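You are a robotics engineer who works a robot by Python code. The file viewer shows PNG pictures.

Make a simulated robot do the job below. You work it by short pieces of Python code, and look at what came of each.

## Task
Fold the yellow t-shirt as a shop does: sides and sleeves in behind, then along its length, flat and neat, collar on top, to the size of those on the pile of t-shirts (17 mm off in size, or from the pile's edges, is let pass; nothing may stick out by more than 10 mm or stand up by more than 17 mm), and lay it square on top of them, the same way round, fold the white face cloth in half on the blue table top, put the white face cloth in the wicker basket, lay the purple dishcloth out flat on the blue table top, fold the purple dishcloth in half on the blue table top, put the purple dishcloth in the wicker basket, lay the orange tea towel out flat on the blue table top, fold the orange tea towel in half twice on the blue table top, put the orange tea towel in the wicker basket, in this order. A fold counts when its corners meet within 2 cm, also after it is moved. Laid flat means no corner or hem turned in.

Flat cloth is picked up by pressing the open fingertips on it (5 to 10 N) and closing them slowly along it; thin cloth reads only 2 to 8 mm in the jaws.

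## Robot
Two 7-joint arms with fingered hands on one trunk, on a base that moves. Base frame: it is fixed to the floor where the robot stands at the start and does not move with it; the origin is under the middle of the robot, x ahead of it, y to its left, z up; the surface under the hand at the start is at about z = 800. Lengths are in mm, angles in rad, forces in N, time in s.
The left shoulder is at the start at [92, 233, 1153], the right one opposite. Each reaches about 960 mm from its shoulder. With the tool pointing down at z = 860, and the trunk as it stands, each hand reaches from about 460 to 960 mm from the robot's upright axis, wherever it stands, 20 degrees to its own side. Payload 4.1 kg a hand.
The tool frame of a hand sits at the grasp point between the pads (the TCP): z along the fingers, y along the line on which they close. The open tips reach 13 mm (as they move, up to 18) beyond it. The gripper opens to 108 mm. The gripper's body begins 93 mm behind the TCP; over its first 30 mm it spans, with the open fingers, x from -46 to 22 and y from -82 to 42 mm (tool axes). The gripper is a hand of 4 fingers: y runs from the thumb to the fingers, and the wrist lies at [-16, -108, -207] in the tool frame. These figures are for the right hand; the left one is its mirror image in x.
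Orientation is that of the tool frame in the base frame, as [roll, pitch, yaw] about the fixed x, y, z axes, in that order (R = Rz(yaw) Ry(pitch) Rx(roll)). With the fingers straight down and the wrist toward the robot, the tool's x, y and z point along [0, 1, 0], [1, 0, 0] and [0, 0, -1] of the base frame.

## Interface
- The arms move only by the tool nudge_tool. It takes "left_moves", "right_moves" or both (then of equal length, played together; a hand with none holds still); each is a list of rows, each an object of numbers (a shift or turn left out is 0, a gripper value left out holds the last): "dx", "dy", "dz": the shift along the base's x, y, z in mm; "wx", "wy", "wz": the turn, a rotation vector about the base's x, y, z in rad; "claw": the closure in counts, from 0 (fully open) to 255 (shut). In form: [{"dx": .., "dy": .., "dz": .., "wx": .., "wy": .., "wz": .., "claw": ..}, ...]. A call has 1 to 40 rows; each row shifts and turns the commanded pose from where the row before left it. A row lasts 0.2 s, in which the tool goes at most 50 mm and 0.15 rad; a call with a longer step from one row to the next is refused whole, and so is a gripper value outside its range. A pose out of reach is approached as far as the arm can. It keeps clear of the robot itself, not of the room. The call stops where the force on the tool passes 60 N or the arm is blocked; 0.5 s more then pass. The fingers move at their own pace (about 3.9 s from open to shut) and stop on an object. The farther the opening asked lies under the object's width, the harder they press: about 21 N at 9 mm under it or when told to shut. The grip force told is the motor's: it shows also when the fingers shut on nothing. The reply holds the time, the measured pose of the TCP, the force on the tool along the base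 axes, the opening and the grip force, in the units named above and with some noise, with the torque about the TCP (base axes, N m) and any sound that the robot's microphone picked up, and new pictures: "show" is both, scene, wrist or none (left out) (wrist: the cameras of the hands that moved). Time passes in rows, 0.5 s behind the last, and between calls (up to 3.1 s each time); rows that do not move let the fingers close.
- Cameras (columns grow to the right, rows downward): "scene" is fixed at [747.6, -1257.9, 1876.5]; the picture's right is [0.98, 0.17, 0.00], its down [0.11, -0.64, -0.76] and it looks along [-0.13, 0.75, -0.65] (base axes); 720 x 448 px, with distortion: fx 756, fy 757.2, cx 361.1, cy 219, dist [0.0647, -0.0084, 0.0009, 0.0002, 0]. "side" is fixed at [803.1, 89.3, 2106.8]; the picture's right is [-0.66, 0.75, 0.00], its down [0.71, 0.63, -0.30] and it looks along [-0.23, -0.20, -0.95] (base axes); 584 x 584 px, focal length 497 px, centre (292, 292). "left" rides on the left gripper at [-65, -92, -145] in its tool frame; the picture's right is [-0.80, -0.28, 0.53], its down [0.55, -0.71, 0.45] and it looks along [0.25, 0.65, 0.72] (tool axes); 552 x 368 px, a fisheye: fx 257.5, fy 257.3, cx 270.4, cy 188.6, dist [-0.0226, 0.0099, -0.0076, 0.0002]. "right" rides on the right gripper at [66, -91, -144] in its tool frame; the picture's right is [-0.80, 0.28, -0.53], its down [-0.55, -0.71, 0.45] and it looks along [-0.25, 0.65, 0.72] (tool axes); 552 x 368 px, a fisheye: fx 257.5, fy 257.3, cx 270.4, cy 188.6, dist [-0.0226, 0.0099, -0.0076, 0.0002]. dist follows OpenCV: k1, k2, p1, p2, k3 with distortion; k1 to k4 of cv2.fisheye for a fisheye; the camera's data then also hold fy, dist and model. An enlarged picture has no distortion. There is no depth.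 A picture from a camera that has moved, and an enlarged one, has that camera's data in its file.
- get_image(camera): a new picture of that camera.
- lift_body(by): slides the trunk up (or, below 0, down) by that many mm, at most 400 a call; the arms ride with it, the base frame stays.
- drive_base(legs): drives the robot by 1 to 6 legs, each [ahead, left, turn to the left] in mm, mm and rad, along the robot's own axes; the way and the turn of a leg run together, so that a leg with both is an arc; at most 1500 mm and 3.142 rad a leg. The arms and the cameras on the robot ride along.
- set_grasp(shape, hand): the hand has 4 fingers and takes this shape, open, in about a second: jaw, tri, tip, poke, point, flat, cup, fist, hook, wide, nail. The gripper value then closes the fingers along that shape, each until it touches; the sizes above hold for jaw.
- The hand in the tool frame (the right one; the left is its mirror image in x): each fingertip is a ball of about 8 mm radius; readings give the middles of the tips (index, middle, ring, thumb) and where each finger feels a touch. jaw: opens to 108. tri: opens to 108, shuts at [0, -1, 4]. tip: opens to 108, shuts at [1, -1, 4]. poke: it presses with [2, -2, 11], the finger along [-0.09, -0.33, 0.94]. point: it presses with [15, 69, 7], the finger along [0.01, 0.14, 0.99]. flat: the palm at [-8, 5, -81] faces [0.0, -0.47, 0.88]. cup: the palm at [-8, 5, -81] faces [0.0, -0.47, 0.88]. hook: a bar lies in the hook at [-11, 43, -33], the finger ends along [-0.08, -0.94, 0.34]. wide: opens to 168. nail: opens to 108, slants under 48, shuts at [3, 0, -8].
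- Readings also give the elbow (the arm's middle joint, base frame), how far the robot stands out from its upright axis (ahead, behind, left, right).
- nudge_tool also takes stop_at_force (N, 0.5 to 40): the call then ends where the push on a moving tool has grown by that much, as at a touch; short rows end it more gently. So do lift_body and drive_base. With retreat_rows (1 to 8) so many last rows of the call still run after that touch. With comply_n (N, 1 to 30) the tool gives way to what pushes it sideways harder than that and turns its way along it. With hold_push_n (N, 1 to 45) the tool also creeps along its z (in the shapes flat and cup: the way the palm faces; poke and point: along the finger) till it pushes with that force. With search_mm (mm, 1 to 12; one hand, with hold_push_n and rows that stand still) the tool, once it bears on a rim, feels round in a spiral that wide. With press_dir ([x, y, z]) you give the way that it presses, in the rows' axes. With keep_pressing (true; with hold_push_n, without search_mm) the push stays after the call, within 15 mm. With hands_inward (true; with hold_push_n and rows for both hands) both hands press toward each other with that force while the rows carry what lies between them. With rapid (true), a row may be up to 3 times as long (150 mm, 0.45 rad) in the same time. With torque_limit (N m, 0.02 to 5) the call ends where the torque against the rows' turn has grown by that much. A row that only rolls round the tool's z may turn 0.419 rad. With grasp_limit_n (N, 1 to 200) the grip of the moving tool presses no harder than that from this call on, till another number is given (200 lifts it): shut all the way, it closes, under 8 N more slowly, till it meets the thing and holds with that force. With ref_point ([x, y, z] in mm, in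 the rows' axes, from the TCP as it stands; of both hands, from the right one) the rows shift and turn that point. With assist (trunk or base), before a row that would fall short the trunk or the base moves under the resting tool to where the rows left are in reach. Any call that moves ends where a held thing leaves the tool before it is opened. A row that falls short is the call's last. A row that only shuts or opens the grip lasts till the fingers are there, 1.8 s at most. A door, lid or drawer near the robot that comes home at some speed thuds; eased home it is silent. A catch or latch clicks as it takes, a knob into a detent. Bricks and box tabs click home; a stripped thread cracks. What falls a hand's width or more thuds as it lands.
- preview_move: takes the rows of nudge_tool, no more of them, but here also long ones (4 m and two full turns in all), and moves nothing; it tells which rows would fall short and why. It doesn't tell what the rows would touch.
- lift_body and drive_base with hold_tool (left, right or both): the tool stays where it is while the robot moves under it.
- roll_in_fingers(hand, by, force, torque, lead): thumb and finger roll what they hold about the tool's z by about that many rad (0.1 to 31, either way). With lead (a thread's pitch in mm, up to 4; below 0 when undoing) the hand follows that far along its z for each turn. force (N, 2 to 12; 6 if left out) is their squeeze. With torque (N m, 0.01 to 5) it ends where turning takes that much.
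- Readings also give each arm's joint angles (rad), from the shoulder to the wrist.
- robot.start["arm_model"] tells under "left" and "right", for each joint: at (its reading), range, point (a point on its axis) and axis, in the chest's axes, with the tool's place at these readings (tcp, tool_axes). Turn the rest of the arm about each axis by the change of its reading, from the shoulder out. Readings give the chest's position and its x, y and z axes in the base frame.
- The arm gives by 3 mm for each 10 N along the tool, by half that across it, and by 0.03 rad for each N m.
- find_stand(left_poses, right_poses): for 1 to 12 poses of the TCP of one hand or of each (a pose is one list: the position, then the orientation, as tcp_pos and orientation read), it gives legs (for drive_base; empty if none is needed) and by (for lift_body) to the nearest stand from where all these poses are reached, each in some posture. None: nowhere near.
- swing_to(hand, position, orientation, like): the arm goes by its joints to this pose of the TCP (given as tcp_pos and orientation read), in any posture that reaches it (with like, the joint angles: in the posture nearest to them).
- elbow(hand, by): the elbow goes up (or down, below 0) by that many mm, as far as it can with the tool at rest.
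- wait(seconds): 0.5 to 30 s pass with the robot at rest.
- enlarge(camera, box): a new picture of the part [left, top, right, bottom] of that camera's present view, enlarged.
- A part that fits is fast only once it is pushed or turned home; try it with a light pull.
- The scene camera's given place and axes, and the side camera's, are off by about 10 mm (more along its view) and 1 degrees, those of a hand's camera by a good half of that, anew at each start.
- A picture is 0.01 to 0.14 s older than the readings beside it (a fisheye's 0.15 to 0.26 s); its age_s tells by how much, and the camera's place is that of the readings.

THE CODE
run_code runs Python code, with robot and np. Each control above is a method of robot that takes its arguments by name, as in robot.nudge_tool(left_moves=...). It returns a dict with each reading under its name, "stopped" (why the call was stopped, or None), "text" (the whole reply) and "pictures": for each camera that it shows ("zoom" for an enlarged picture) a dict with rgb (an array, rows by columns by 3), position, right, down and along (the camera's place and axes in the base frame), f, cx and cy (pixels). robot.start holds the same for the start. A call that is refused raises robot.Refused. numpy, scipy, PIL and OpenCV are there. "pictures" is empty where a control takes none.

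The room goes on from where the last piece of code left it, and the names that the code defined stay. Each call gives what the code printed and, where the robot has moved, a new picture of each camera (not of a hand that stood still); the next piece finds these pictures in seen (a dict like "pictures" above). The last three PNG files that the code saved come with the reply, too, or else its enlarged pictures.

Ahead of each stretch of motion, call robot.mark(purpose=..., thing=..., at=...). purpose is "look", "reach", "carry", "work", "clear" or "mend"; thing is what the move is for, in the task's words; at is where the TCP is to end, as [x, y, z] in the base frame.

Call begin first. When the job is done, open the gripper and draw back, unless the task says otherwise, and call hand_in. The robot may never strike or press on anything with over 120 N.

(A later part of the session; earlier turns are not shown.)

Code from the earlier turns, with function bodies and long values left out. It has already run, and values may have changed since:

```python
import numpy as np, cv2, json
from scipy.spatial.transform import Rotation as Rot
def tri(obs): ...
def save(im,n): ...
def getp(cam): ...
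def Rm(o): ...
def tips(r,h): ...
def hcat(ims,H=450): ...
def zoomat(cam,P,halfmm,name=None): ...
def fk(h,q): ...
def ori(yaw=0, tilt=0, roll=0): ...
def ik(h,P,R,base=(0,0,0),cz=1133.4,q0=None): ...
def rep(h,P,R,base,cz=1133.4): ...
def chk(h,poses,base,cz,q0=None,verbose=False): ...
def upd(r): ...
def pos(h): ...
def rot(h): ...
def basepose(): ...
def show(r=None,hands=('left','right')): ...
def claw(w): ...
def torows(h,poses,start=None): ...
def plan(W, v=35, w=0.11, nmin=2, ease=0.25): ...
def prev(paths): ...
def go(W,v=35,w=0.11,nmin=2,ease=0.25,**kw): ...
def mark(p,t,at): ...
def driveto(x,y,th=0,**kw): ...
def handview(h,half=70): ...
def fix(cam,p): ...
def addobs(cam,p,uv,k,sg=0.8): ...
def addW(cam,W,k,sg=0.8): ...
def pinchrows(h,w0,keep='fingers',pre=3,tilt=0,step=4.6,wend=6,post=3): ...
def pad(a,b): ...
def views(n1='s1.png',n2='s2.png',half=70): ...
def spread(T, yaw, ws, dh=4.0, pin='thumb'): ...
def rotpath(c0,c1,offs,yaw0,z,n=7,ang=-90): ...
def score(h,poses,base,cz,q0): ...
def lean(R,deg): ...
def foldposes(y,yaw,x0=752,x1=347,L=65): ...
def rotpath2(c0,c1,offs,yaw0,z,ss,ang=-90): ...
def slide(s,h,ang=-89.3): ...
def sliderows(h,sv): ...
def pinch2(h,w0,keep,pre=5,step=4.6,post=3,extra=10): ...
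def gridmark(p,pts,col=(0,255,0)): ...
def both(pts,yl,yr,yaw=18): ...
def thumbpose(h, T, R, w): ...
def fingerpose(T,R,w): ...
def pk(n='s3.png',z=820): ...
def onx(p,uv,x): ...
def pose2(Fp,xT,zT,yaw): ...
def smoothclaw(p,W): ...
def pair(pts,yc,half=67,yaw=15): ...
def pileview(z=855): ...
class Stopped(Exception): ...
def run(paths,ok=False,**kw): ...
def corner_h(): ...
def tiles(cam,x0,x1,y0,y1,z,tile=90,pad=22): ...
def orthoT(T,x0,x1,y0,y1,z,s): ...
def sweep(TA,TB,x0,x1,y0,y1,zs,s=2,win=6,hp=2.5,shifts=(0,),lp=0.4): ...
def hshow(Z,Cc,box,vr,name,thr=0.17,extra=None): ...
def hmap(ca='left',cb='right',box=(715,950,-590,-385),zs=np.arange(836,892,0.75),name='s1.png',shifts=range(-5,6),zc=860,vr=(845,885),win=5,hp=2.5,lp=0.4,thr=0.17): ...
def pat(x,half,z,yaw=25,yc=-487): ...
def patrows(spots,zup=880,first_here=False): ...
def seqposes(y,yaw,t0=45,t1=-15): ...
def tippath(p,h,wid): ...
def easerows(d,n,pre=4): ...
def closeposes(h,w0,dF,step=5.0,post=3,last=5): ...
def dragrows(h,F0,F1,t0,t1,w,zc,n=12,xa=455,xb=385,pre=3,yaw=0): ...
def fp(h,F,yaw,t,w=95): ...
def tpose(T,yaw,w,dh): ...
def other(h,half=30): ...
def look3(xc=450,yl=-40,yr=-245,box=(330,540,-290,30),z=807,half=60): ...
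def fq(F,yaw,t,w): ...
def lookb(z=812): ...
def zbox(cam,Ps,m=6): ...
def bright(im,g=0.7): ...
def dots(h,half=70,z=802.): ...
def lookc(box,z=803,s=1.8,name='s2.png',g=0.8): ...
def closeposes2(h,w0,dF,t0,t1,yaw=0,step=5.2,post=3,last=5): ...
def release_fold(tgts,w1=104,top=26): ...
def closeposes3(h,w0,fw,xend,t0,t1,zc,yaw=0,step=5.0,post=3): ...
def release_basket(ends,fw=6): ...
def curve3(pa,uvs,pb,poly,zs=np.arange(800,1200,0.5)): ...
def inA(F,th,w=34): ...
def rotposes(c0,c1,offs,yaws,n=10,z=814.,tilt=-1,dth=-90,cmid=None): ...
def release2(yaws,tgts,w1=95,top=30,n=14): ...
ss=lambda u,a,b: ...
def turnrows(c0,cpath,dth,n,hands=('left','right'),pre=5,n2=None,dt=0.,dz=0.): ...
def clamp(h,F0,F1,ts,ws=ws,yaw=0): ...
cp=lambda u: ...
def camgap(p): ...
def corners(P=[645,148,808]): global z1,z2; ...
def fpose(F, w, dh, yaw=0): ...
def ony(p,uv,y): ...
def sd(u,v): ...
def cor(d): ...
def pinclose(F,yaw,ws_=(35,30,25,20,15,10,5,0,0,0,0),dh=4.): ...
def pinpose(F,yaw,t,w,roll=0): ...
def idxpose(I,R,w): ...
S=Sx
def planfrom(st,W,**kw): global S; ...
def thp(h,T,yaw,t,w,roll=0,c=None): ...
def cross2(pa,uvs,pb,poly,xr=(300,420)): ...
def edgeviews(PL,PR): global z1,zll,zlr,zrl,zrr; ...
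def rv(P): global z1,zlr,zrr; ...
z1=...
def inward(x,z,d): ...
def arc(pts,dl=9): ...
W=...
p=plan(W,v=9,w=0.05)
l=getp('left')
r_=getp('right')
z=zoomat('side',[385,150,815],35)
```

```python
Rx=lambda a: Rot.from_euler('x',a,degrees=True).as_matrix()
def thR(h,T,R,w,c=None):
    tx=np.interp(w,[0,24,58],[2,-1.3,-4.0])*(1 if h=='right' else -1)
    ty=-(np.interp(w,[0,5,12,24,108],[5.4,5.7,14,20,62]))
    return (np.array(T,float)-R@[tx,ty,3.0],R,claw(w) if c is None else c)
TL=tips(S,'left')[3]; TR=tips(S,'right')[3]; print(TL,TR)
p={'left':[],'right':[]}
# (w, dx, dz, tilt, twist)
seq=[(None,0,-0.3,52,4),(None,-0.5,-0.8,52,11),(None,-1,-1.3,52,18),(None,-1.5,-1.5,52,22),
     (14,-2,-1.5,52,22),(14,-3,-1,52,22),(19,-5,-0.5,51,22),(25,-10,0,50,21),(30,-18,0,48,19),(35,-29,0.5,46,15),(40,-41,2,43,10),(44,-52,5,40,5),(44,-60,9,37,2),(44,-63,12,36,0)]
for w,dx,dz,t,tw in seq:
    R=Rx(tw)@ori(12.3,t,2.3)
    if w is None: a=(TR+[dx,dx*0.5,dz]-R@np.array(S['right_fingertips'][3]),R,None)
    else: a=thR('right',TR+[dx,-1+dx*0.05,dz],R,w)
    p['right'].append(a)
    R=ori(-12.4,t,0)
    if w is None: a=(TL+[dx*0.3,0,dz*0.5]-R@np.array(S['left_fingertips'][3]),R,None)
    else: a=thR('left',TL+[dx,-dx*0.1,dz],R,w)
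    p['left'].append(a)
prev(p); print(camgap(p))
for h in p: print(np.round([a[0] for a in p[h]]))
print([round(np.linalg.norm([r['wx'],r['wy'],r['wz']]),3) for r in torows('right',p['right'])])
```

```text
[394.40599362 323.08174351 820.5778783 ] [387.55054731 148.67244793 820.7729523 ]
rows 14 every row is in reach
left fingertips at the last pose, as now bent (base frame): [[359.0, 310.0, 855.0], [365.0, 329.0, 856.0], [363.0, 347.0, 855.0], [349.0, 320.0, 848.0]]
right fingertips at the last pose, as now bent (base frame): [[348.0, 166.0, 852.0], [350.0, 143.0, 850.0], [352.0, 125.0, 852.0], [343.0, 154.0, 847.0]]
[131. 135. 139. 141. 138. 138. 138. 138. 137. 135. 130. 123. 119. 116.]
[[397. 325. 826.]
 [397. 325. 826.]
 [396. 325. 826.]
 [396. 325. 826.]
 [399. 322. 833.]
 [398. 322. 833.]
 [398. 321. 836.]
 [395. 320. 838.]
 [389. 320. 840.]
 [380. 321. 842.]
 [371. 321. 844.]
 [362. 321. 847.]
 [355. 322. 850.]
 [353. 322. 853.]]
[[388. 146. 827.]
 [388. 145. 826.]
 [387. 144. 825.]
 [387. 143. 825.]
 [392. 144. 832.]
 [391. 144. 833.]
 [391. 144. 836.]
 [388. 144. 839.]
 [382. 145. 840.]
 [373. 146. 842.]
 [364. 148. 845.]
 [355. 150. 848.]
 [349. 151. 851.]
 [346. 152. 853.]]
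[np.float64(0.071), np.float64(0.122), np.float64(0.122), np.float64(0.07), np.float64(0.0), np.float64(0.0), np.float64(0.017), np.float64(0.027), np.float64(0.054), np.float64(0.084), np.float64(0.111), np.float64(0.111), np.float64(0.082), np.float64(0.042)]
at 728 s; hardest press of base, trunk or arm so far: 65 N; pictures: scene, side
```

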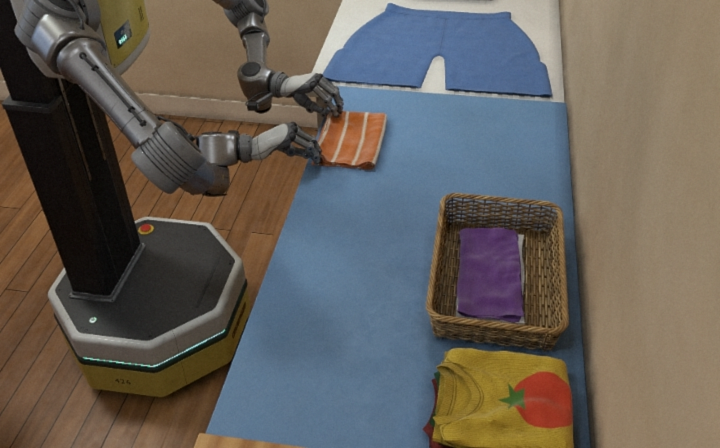

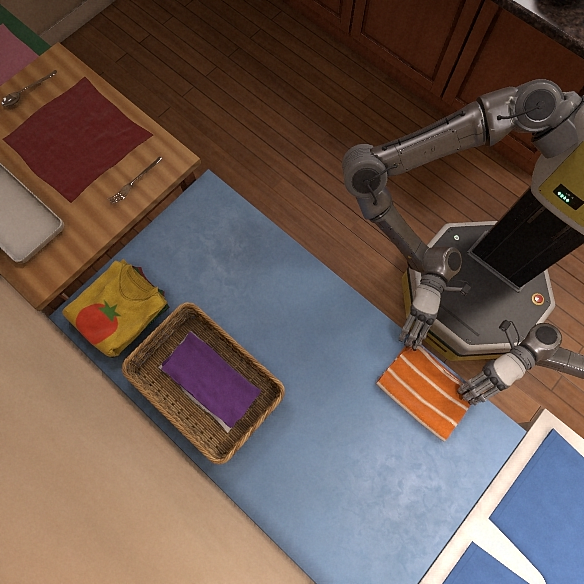

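```python
p={'left':[],'right':[]}
seq=[(None,None,0,-0.3,52,4),(None,None,-0.5,-0.8,52,11),(None,None,-1,-1.3,52,18),(14,None,-1.5,-1.5,52,22),
     (16,6,-2,-1.5,52,22),(20,10,-3,-1.2,52,22),(25,16,-5,-0.7,51,22),(30,22,-10,0,50,21),(35,27,-18,0,48,19),(40,33,-29,0.5,46,15),(44,38,-41,2,43,10),(44,43,-52,5,40,5),(44,44,-60,9,37,2),(44,44,-63,12,36,0)]
for wc,w,dx,dz,t,tw in seq:
    c=None if wc is None else claw(wc)
    R=Rx(tw)@ori(12.3,t,2.3)
    if w is None: a=(TR+[dx,dx*0.5,dz]-R@np.array(S['right_fingertips'][3]),R,c)
    else: a=thR('right',TR+[dx,-1+dx*0.05,dz],R,w,c)
    p['right'].append(a)
    R=ori(-12.4,t,0)
    if w is None: a=(TL+[dx*0.3,0,dz*0.5]-R@np.array(S['left_fingertips'][3]),R,c)
    else: a=thR('left',TL+[dx,-dx*0.1,dz],R,w,c)
    p['left'].append(a)
mark('clear','orange tea towel',p['right'][-1][0])
run(p); show()
lookc((320,580,110,390),z=808,s=2,name='s3.png')
corners([378,150,810])
l=getp('left'); r_=getp('right'); save(bright(np.hstack([l['rgb'],r_['rgb']]),0.6),'s2.png')
```

```text
t 730.9 stopped None base [-178.9, 237.5, 0.0] cz 1176.7
  left [352.5, 321.3, 852.9] yaw/tilt/roll [-12.4  36.   -0.1] F [0.3, 1.4, 0.6] w 42.2 gf 0.0 q [ 0.51  0.77 -1.31  2.21 -0.61 -1.27  1.51]
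     tips [[-9.4, 28.8, 4.6], [10.5, 29.6, 4.4], [27.6, 29.4, 0.0], [1.4, -29.7, 1.7]] {}
  right [344.7, 152.4, 853.4] yaw/tilt/roll [12.  36.3  2.6] F [0.8, -1.2, 0.6] w 43.2 gf 0.0 q [ 1.12  0.87 -2.02  2.25 -0.57 -1.5   2.14]
     tips [[9.5, 30.2, 3.7], [-9.4, 29.9, 4.0], [-28.0, 29.6, 0.8], [-2.5, -30.4, 3.6]] {}
at 731 s; hardest press of base, trunk or arm so far: 65 N; pictures: scene, right, left, side, s3.png, s1.png, s2.png
```

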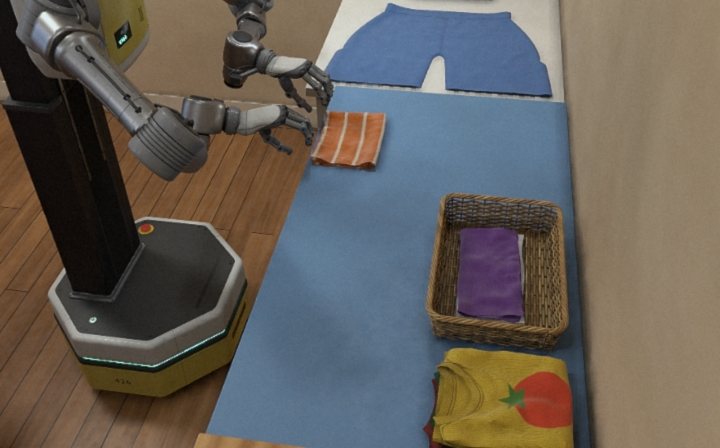

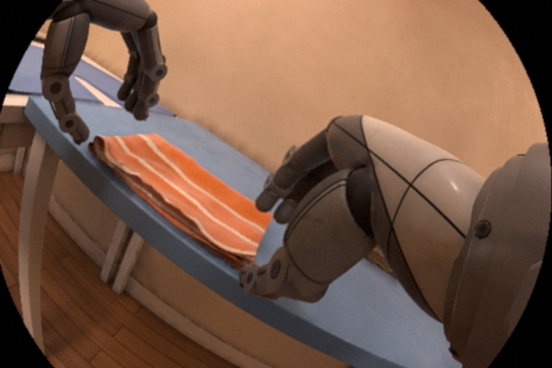

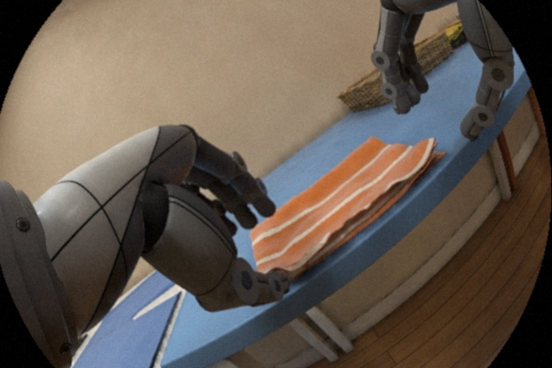

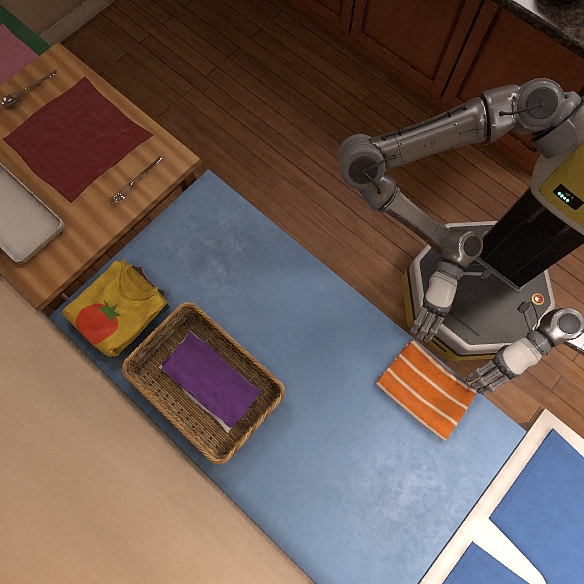

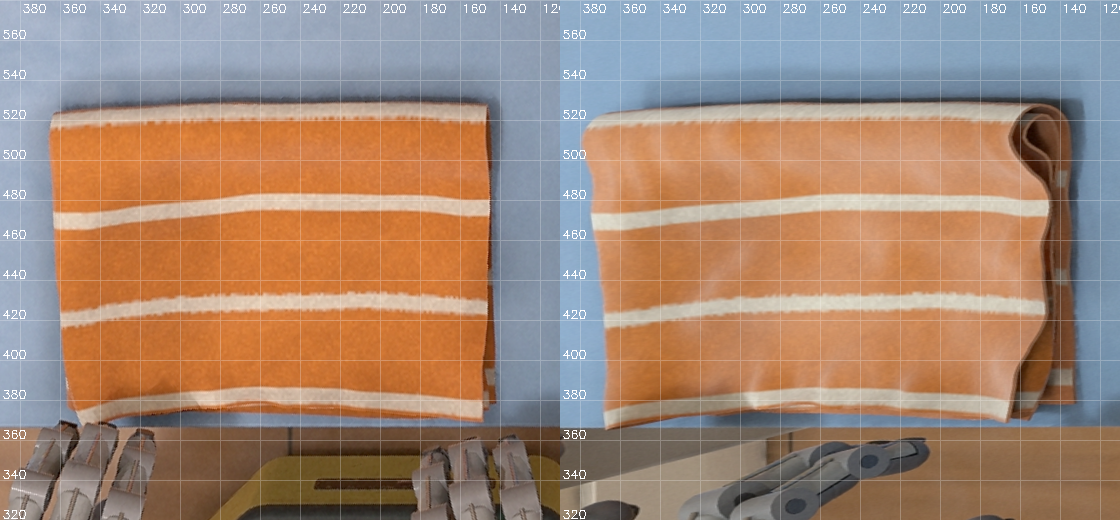

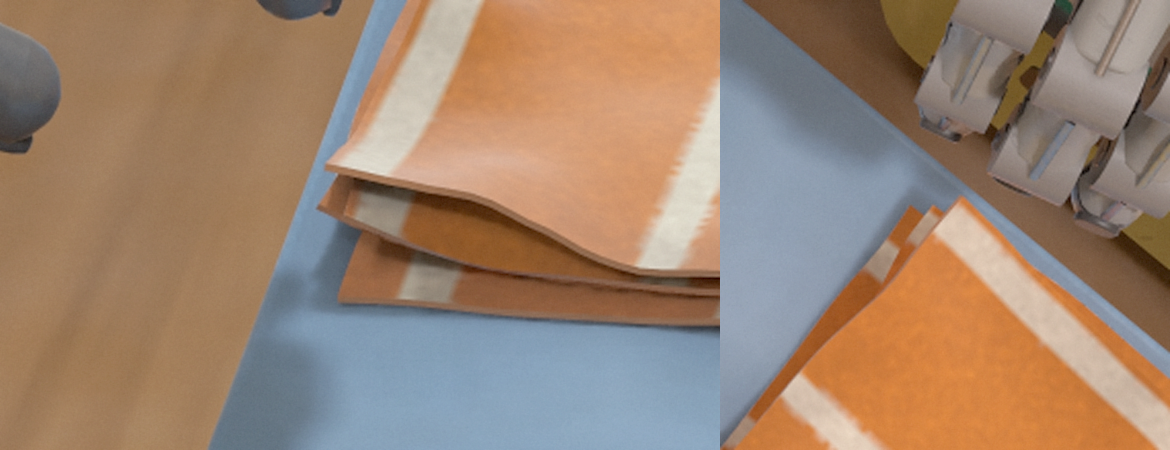

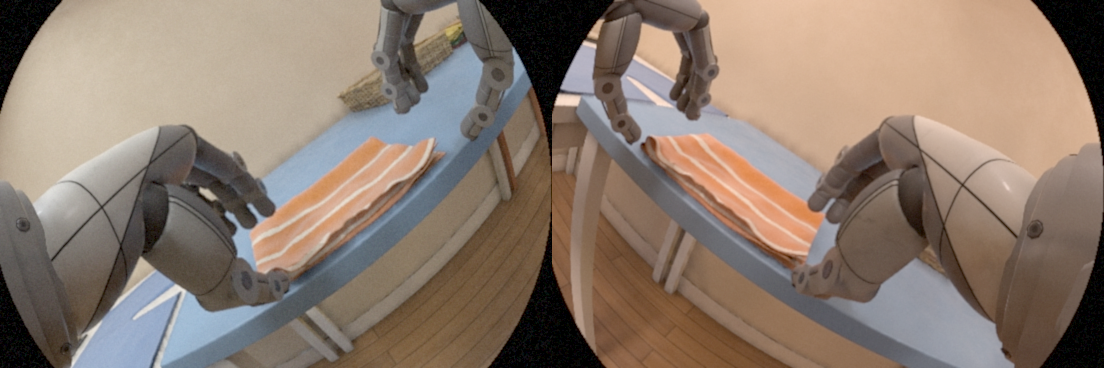

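```python
o=cor({'B2':((339,302),(911,207)),'T2':((317,209),(932,207)),'B1':((326,167),(961,198))})
zlr=zoomat('left',[374,150,810],25); zrr=zoomat('right',[374,150,810],25); save(bright(np.hstack([zlr['rgb'],zrr['rgb']]),0.6),'s2.png')
zrl=zoomat('right',[374,355,812],30); zsl=zoomat('side',[378,355,812],45); save(bright(hcat([zrl['rgb'],zsl['rgb']]),0.6),'s3.png')
```

```text
B2 [375.8 143.2 799.1] 0.1
T2 [375.  145.9 814.2] 2.4
B1 [373.9 149.  820.8] 0.1
{'B2T2': 15.3, 'B2B1': 22.6, 'T2B1': 7.4}
at 731 s; hardest press of base, trunk or arm so far: 65 N; pictures: s2.png, s3.png
```

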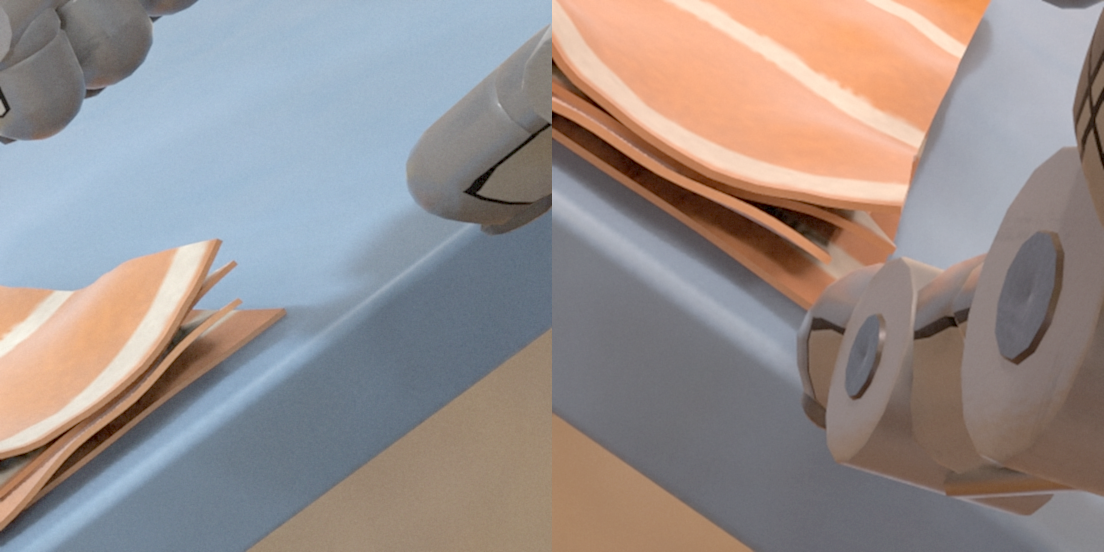

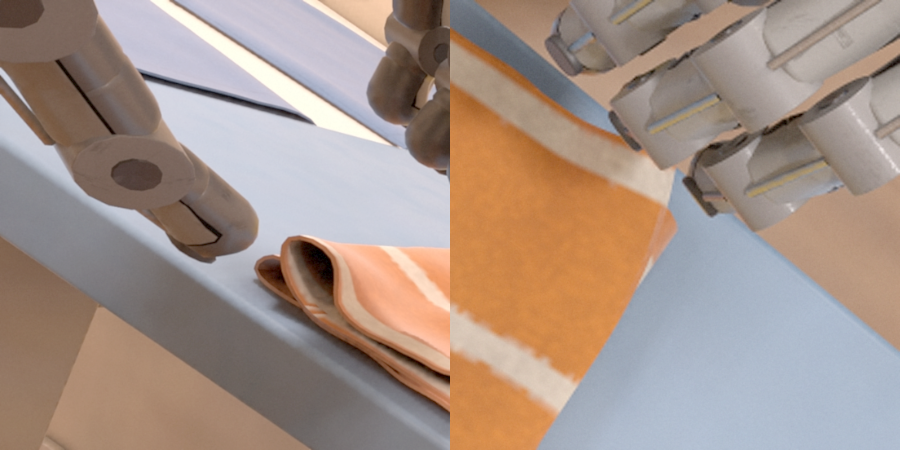

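```python
o={}
for k,a,b in [('B1',(326,167),(221,241)),('T1',(342,214),(236,263)),('T2',(317,209),(241,302)),('B2',(339,301),(286,312))]:
    X,e=tri([(z1,a),(zlr,b)]); o[k]=X; print(k,X.round(1),np.round(e,1))
ks=list(o); print({a+b:round(float(np.linalg.norm(o[a]-o[b])),1) for i,a in enumerate(ks) for b in ks[i+1:]})
zz=zoomat('scene',[385,148,810],18); save(bright(zz['rgb']),'s1.png')
```

```text
B1 [373.5 148.2 820.9] [0.6 0.6]
T1 [376.2 145.6 814. ] [0.6 0.6]
T2 [370.7 152.2 809.8] [0.4 0.4]
B2 [375.7 142.1 799.6] [0.6 0.6]
{'B1T1': 7.9, 'B1T2': 12.2, 'B1B2': 22.3, 'T1T2': 9.6, 'T1B2': 14.8, 'T2B2': 15.2}
at 731 s; hardest press of base, trunk or arm so far: 65 N; pictures: s1.png
```

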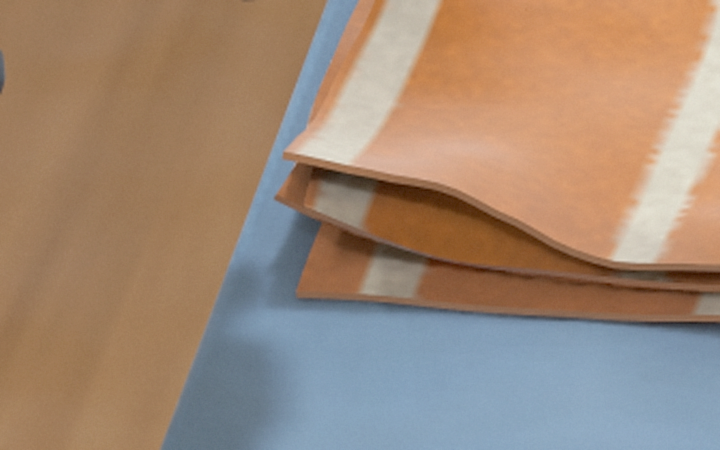

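```python
RL=ori(-10,30,-5); RR=ori(10,30,3)
W={'left':[fingerpose([383,326,846],RL,44),fingerpose([383.5,326,830],RL,44),fingerpose([381.5,326,817],RL,44)],
   'right':[fingerpose([384,161,846],RR,44),fingerpose([384.5,161,830],RR,44),fingerpose([382,161,817],RR,44)]}
p=plan(W,v=12,w=0.06); prev(p); print(camgap(p))
mark('work','orange tea towel',W['right'][-1][0])
run(p)
r=robot.nudge_tool(left_moves=[dict(dx=0.)]*7,right_moves=[dict(dx=0.)]*7,hold_push_n=5,press_dir=[0,0,-1]); upd(r); show()
print(tips(S,'left').round(),tips(S,'right').round())
corners([378,150,810])
zlr=zoomat('left',[374,150,810],25); zrr=zoomat('right',[374,150,810],25); save(bright(np.hstack([zlr['rgb'],zrr['rgb']]),0.6),'s2.png')
```

```text
rows 7 every row is in reach
left fingertips at the last pose, as now bent (base frame): [[379.0, 317.0, 818.0], [383.0, 336.0, 816.0], [385.0, 353.0, 819.0], [330.0, 337.0, 788.0]]
right fingertips at the last pose, as now bent (base frame): [[381.0, 170.0, 817.0], [385.0, 152.0, 816.0], [386.0, 133.0, 819.0], [332.0, 150.0, 788.0]]
[116. 118. 120. 120. 120. 120. 120.]
t 734.5 stopped None base [-179.0, 237.5, 0.0] cz 1177.2
  left [354.1, 331.2, 800.5] yaw/tilt/roll [-9.7 30.8 -5.1] F [-1.0, 0.7, 4.1] w 42.8 gf 0.1 q [ 0.46  0.78 -1.29  2.12 -0.56 -1.13  1.6 ]
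     tips [[-9.4, 28.8, 4.6], [10.1, 30.4, 4.0], [27.6, 29.4, 0.0], [1.4, -29.7, 1.7]] {}
  right [355.3, 155.9, 800.6] yaw/tilt/roll [10.  30.5  2.7] F [-1.3, -0.9, 5.5] w 43.9 gf 0.1 q [ 1.09  0.82 -2.01  2.14 -0.47 -1.44  2.18]
     tips [[9.5, 30.2, 3.7], [-9.9, 30.2, 4.3], [-28.0, 29.6, 0.8], [-2.4, -29.3, 3.4]] {}
[[379. 317. 812.]
 [384. 336. 812.]
 [385. 354. 813.]
 [330. 337. 784.]] [[381. 170. 813.]
 [385. 151. 812.]
 [386. 133. 814.]
 [333. 150. 783.]]
at 734 s; hardest press of base, trunk or arm so far: 65 N; pictures: scene, right, left, side, s1.png, s2.png
```

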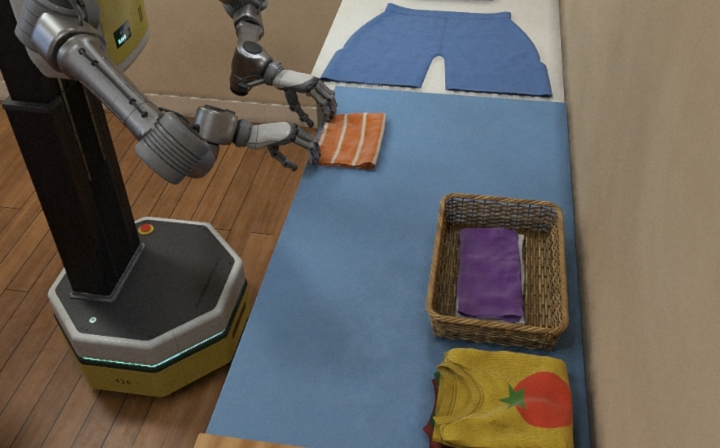

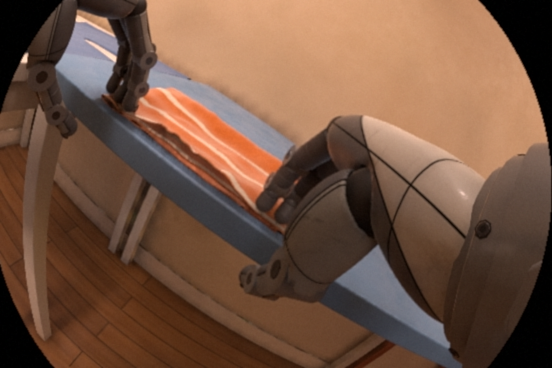

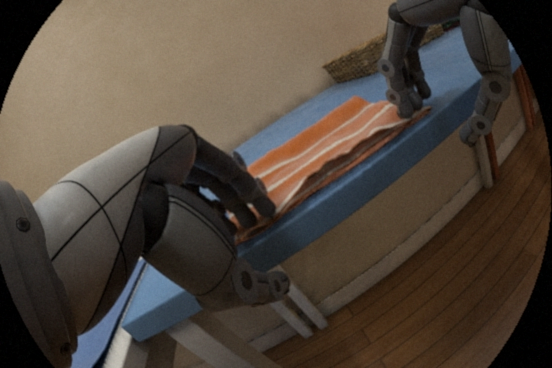

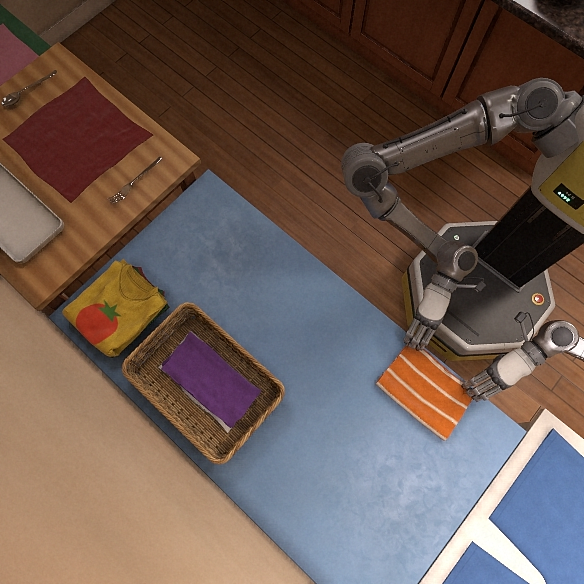

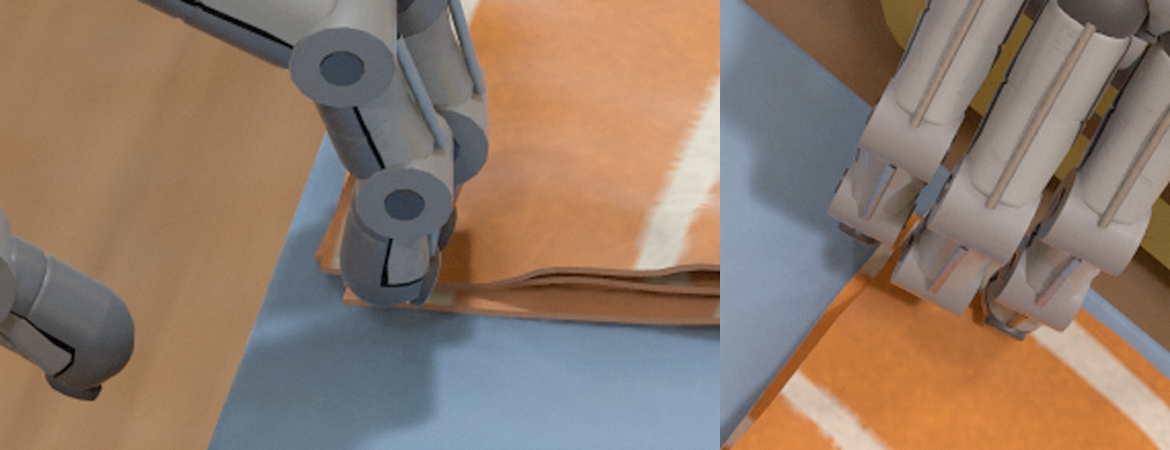

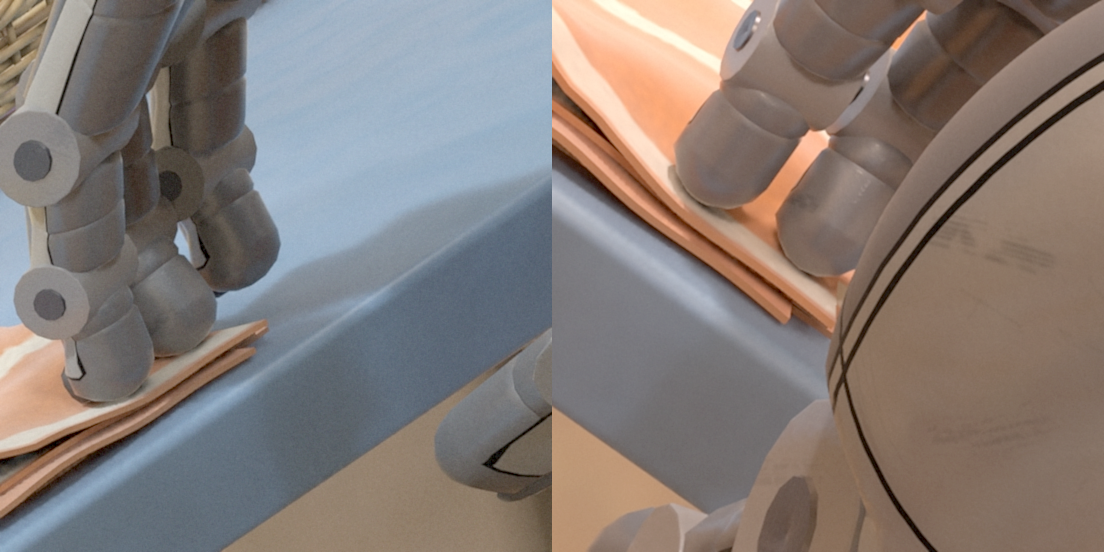

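```python
W={'left':[fingerpose([383,326,832],RL,44),fingerpose([396,324,852],RL,44)],
   'right':[fingerpose([384,161,832],RR,44),fingerpose([396,170,852],RR,44)]}
p=plan(W,v=12,w=0.06)
mark('clear','orange tea towel',W['right'][-1][0])
run(p); show()
corners([378,150,810])
zlr=zoomat('left',[374,150,810],25); zrr=zoomat('right',[374,150,810],25); save(bright(np.hstack([zlr['rgb'],zrr['rgb']]),0.6),'s2.png')
```

```text
t 736.2 stopped None base [-179.0, 237.5, 0.0] cz 1176.3
  left [369.0, 329.4, 838.8] yaw/tilt/roll [-10.2  29.6  -5. ] F [0.4, 0.7, 0.5] w 42.5 gf 0.1 q [ 0.54  0.81 -1.26  2.2  -0.43 -1.19  1.54]
     tips [[-9.4, 28.8, 4.6], [9.5, 28.8, 5.8], [27.6, 29.4, 0.0], [1.4, -29.7, 1.7]] {}
  right [368.8, 165.0, 837.6] yaw/tilt/roll [10.5 29.7  2.8] F [-0.4, 0.1, -1.7] w 43.5 gf 0.0 q [ 1.16  0.84 -1.97  2.21 -0.37 -1.42  2.13]
     tips [[8.9, 28.7, 3.8], [-9.9, 30.2, 4.3], [-28.0, 29.6, 0.8], [-2.4, -29.3, 3.4]] {}
at 736 s; hardest press of base, trunk or arm so far: 65 N; pictures: scene, right, left, side, s1.png, s2.png
```

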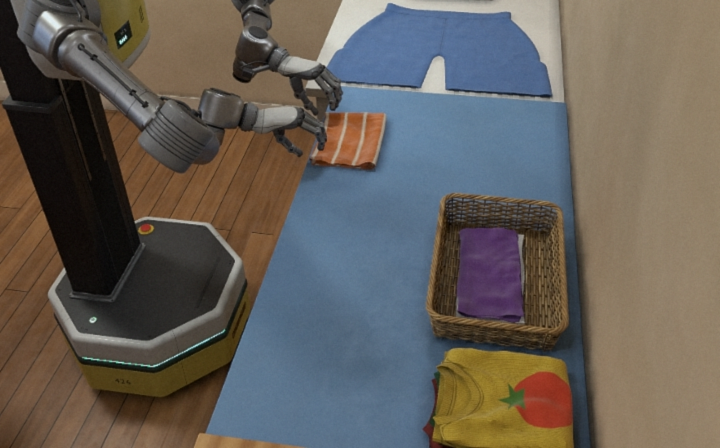

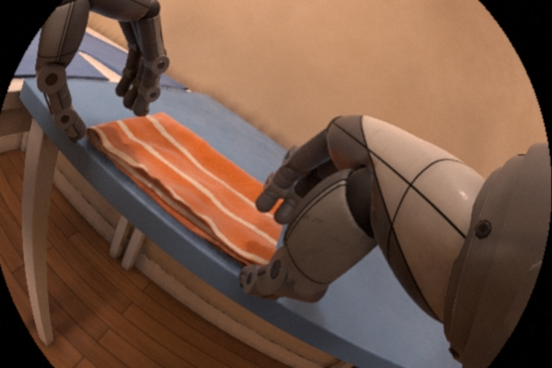

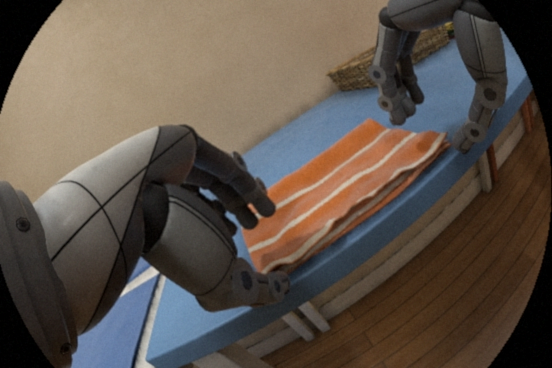

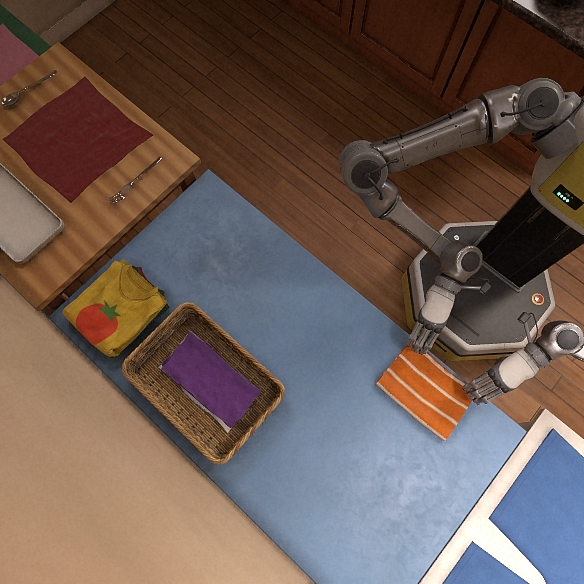

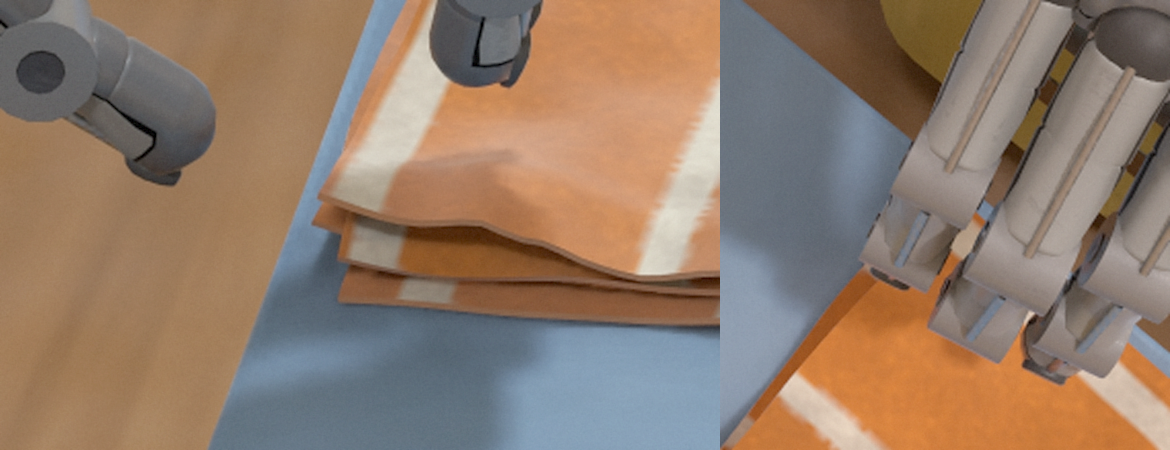

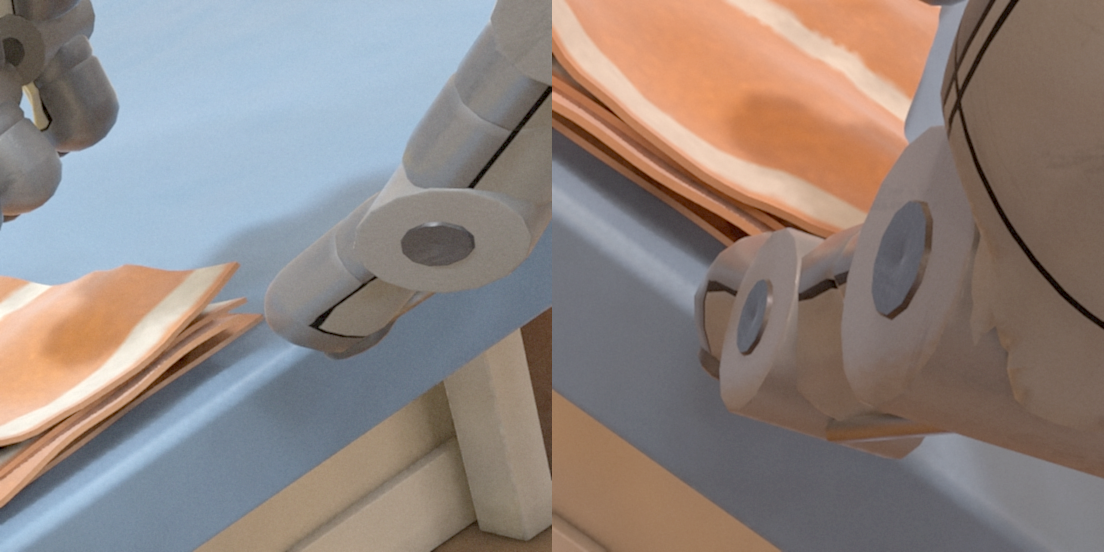

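```python
def m4(L):
    o={}
    for k,a,b in L:
        X,e=tri([(z1,a),(zlr,b)]); o[k]=X; print(k,X.round(1),np.round(e,1))
    ks=list(o); print({a+b:round(float(np.linalg.norm(o[a]-o[b])),1) for i,a in enumerate(ks) for b in ks[i+1:]}); return o
o=m4([('B1',(319,196),(238,264)),('T1',(338,260),(246,300)),('T2',(312,223),(232,314)),('B2',(339,301),(262,317))])
lookc((320,580,110,390),z=808,s=2,name='s3.png')
```

```text
B1 [372.8 147.3 816.3] [0. 0.]
T1 [375.9 144.9 806.1] [0.1 0.1]
T2 [370.9 152.1 808.1] [0.9 0.9]
B2 [376.4 142.2 800.2] [0.2 0.2]
{'B1T1': 10.9, 'B1T2': 9.7, 'B1B2': 17.3, 'T1T2': 9.1, 'T1B2': 6.5, 'T2B2': 13.8}
at 736 s; hardest press of base, trunk or arm so far: 65 N; pictures: s3.png
```

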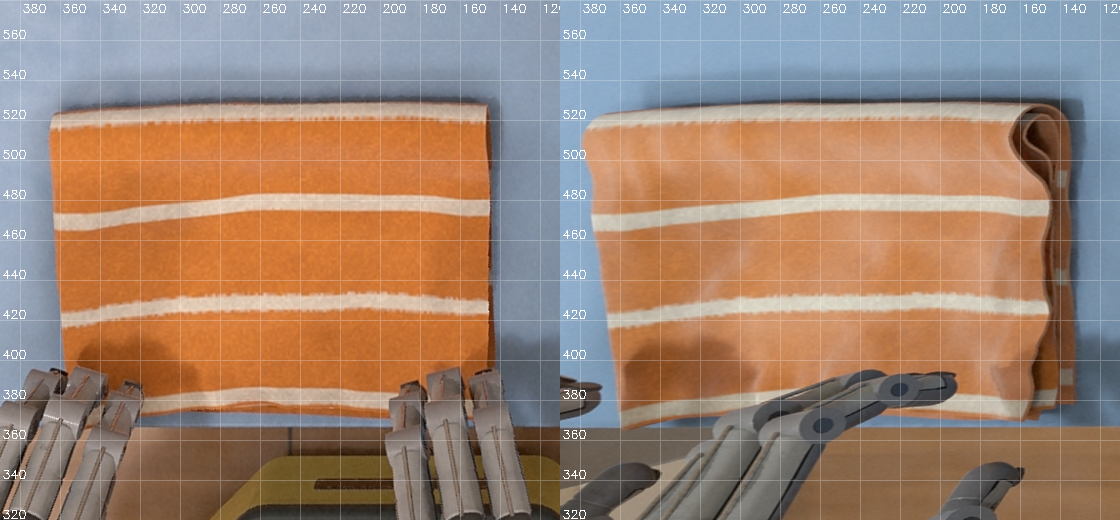

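```python
r=robot.wait(seconds=2); upd(r)
RL=ori(-11,32,-3); RR=ori(11,32,4)
W={'left':[fingerpose([399,325,832],RL,44),fingerpose([399,325,816],RL,44)],
   'right':[fingerpose([402,175,832],RR,44),fingerpose([402,175,816],RR,44)]}
p=plan(W,v=12,w=0.06); print(camgap(p))
mark('reach','orange tea towel',W['right'][-1][0])
run(p)
mark('work','orange tea towel',W['right'][-1][0]+[-31,0,-3])
r=robot.nudge_tool(left_moves=easerows([-28,0,0],10,pre=6),right_moves=easerows([-31,0,0],10,pre=6),hold_push_n=6,press_dir=[0,0,-1]); upd(r); show()
print(tips(S,'left').round(),tips(S,'right').round())
lookc((300,560,110,390),z=808,s=2,name='s3.png')
corners([347,150,806])
zlr=zoomat('left',[345,150,804],25); zrl=zoomat('right',[343,345,804],25); save(bright(np.hstack([zlr['rgb'],zrl['rgb']]),0.6),'s2.png')
```

```text
[110. 110. 110. 110.]
t 743.1 stopped None base [-179.0, 237.5, 0.0] cz 1176.7
  left [343.6, 330.3, 799.3] yaw/tilt/roll [-10.9  32.   -2.8] F [2.1, 1.1, 6.4] w 42.5 gf 0.0 q [ 0.43  0.77 -1.29  2.13 -0.62 -1.15  1.56]
     tips [[-9.3, 29.4, 5.5], [9.7, 29.5, 3.7], [27.6, 29.4, 0.0], [1.4, -29.7, 1.7]] {}
  right [344.3, 169.4, 799.5] yaw/tilt/roll [10.6 32.5  4.2] F [1.4, -1.2, 7.1] w 43.9 gf 0.0 q [ 1.04  0.79 -2.    2.13 -0.54 -1.45  2.17]
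     tips [[8.9, 28.7, 3.8], [-9.9, 30.2, 4.3], [-28.0, 29.6, 0.8], [-2.4, -29.3, 3.4]] {}
[[369. 316. 811.]
 [372. 334. 811.]
 [374. 353. 814.]
 [320. 336. 782.]] [[368. 183. 812.]
 [374. 165. 811.]
 [375. 147. 813.]
 [322. 163. 781.]]
at 743 s; hardest press of base, trunk or arm so far: 65 N; pictures: scene, right, left, side, s3.png, s1.png, s2.png
```

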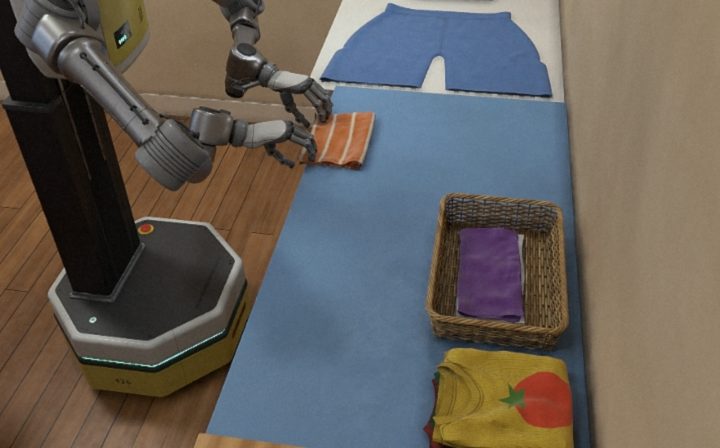

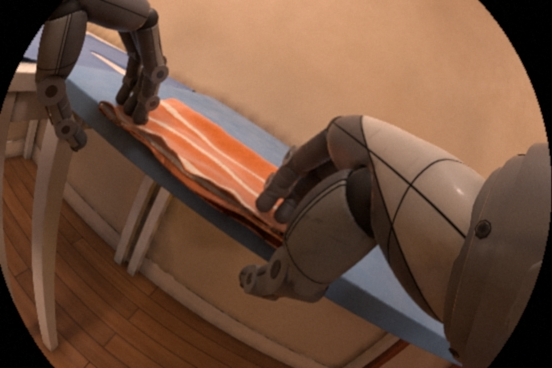

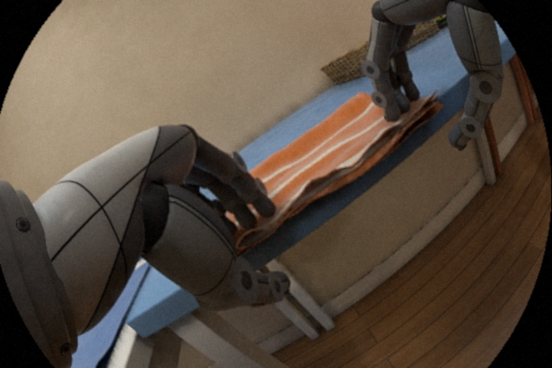

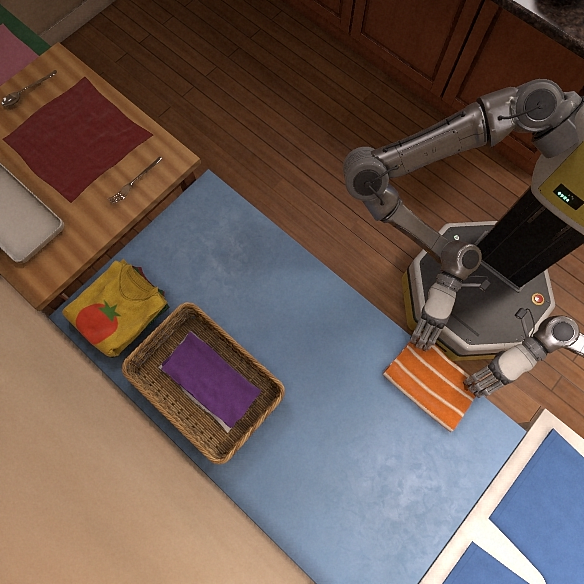

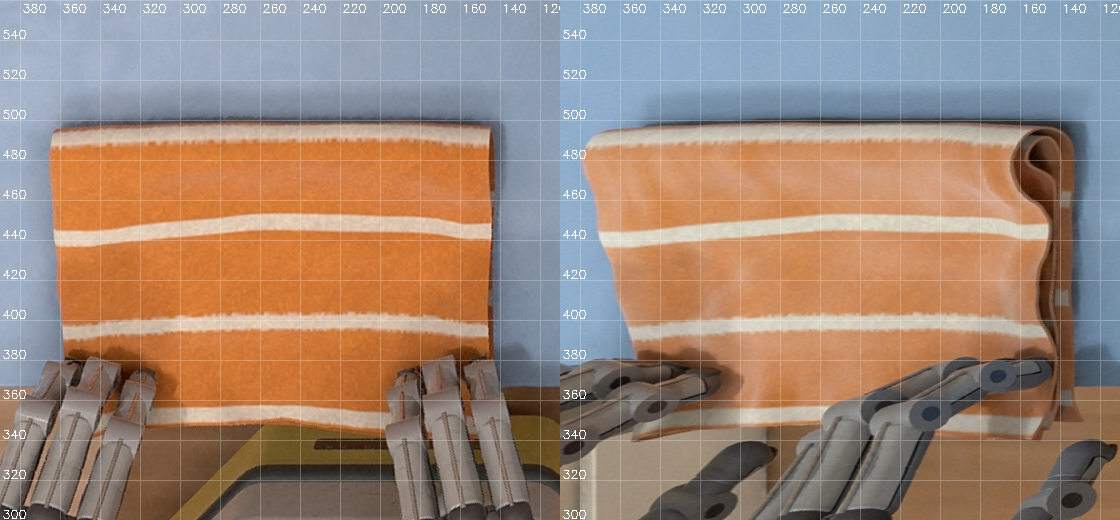

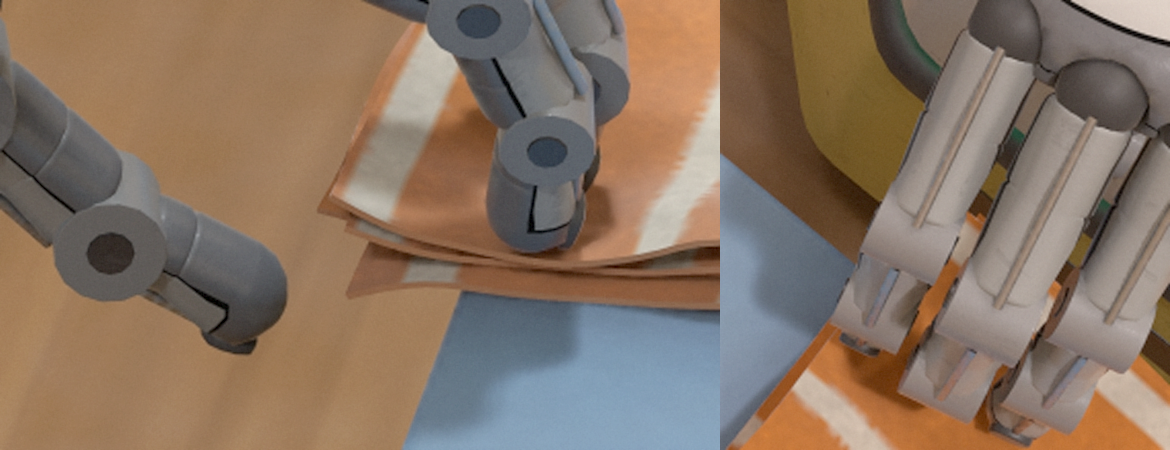

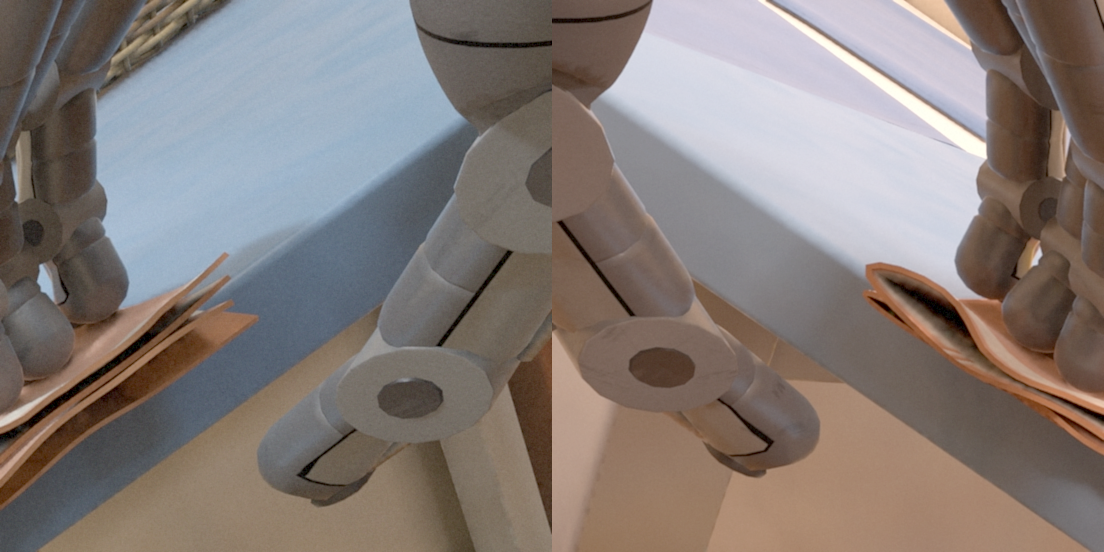

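```python
o=m4([('B1',(328,198),(227,254)),('T1',(346,227),(229,277)),('T2',(317,211),(232,302)),('B2',(347,297),(258,318))])
for px in [(200,357),(160,385),(125,410),(90,435),(50,465)]:
    a=zlr; d=np.array(a['along'])+np.array(a['right'])*(px[0]-a['cx'])/a['f']+np.array(a['down'])*(px[1]-a['cy'])/a['f']
    t=(346-a['position'][0])/d[0]; print(px,(np.array(a['position'])+t*d).round(1))
def clampp(h,yaw,roll,Fy):
    out=[]
    for w,wc,t,fx,fz in [(41,38,36,371,814),(36,33,42,371,814.5),(31,28,48,371,814.5),(26,23,53,371,814.5),(21,18,57,370.5,814.5),(16,13,58,369.5,815),(11.5,8,57,368,815.5),(7.5,0,56,367,816.5),(5,0,55,366.5,817.5),(4.5,0,55,366.5,818),(4.5,0,55,366.5,818)]:
        P,R,_=fingerpose([fx,Fy,fz],ori(yaw,t,roll),w); out.append((P,R,claw(wc)))
    return out
p={'left':clampp('left',-11,-3,325),'right':clampp('right',11,4,174)}
prev(p); print(camgap(p))
for (P,R,c),w in zip(p['right'],[41,36,31,26,21,16,11.5,7.5,5,4.5,4.5]): print((P+R@[-1,-(w/2+8),2.7]).round(1))
```

```text
B1 [343.  146.8 813.3] [0.3 0.3]
T1 [345.5 146.1 808.2] [0. 0.]
T2 [339.3 152.8 806. ] [0.2 0.2]
B2 [345.8 143.1 796.9] [0.1 0.1]
{'B1T1': 5.7, 'B1T2': 10.2, 'B1B2': 17.0, 'T1T2': 9.5, 'T1B2': 11.7, 'T2B2': 14.8}
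(200, 357) [346.  157.2 797.4]
(160, 385) [346.  167.  797.5]
(125, 410) [346.  175.7 797.5]
(90, 435) [346.  184.5 797.6]
(50, 465) [346.  194.6 797.3]
rows 11 every row is in reach
left fingertips at the last pose, as now bent (base frame): [[376.0, 314.0, 830.0], [379.0, 332.0, 830.0], [381.0, 350.0, 832.0], [343.0, 331.0, 782.0]]
right fingertips at the last pose, as now bent (base frame): [[374.0, 185.0, 829.0], [380.0, 167.0, 829.0], [381.0, 148.0, 831.0], [343.0, 166.0, 781.0]]
[112. 113. 113. 113. 112. 111. 111. 111. 110. 110. 110.]
[325.2 164.  781.5]
[332.5 165.4 780.6]
[339.4 166.8 780.4]
[345.4 167.9 781.7]
[349.9 168.9 784.1]
[352.  169.5 788.5]
[352.5 169.9 793.1]
[353.3 170.2 797.7]
[353.9 170.4 801. ]
[354.2 170.5 801.9]
[354.2 170.5 801.9]
at 743 s; hardest press of base, trunk or arm so far: 65 N; pictures: scene, side
```

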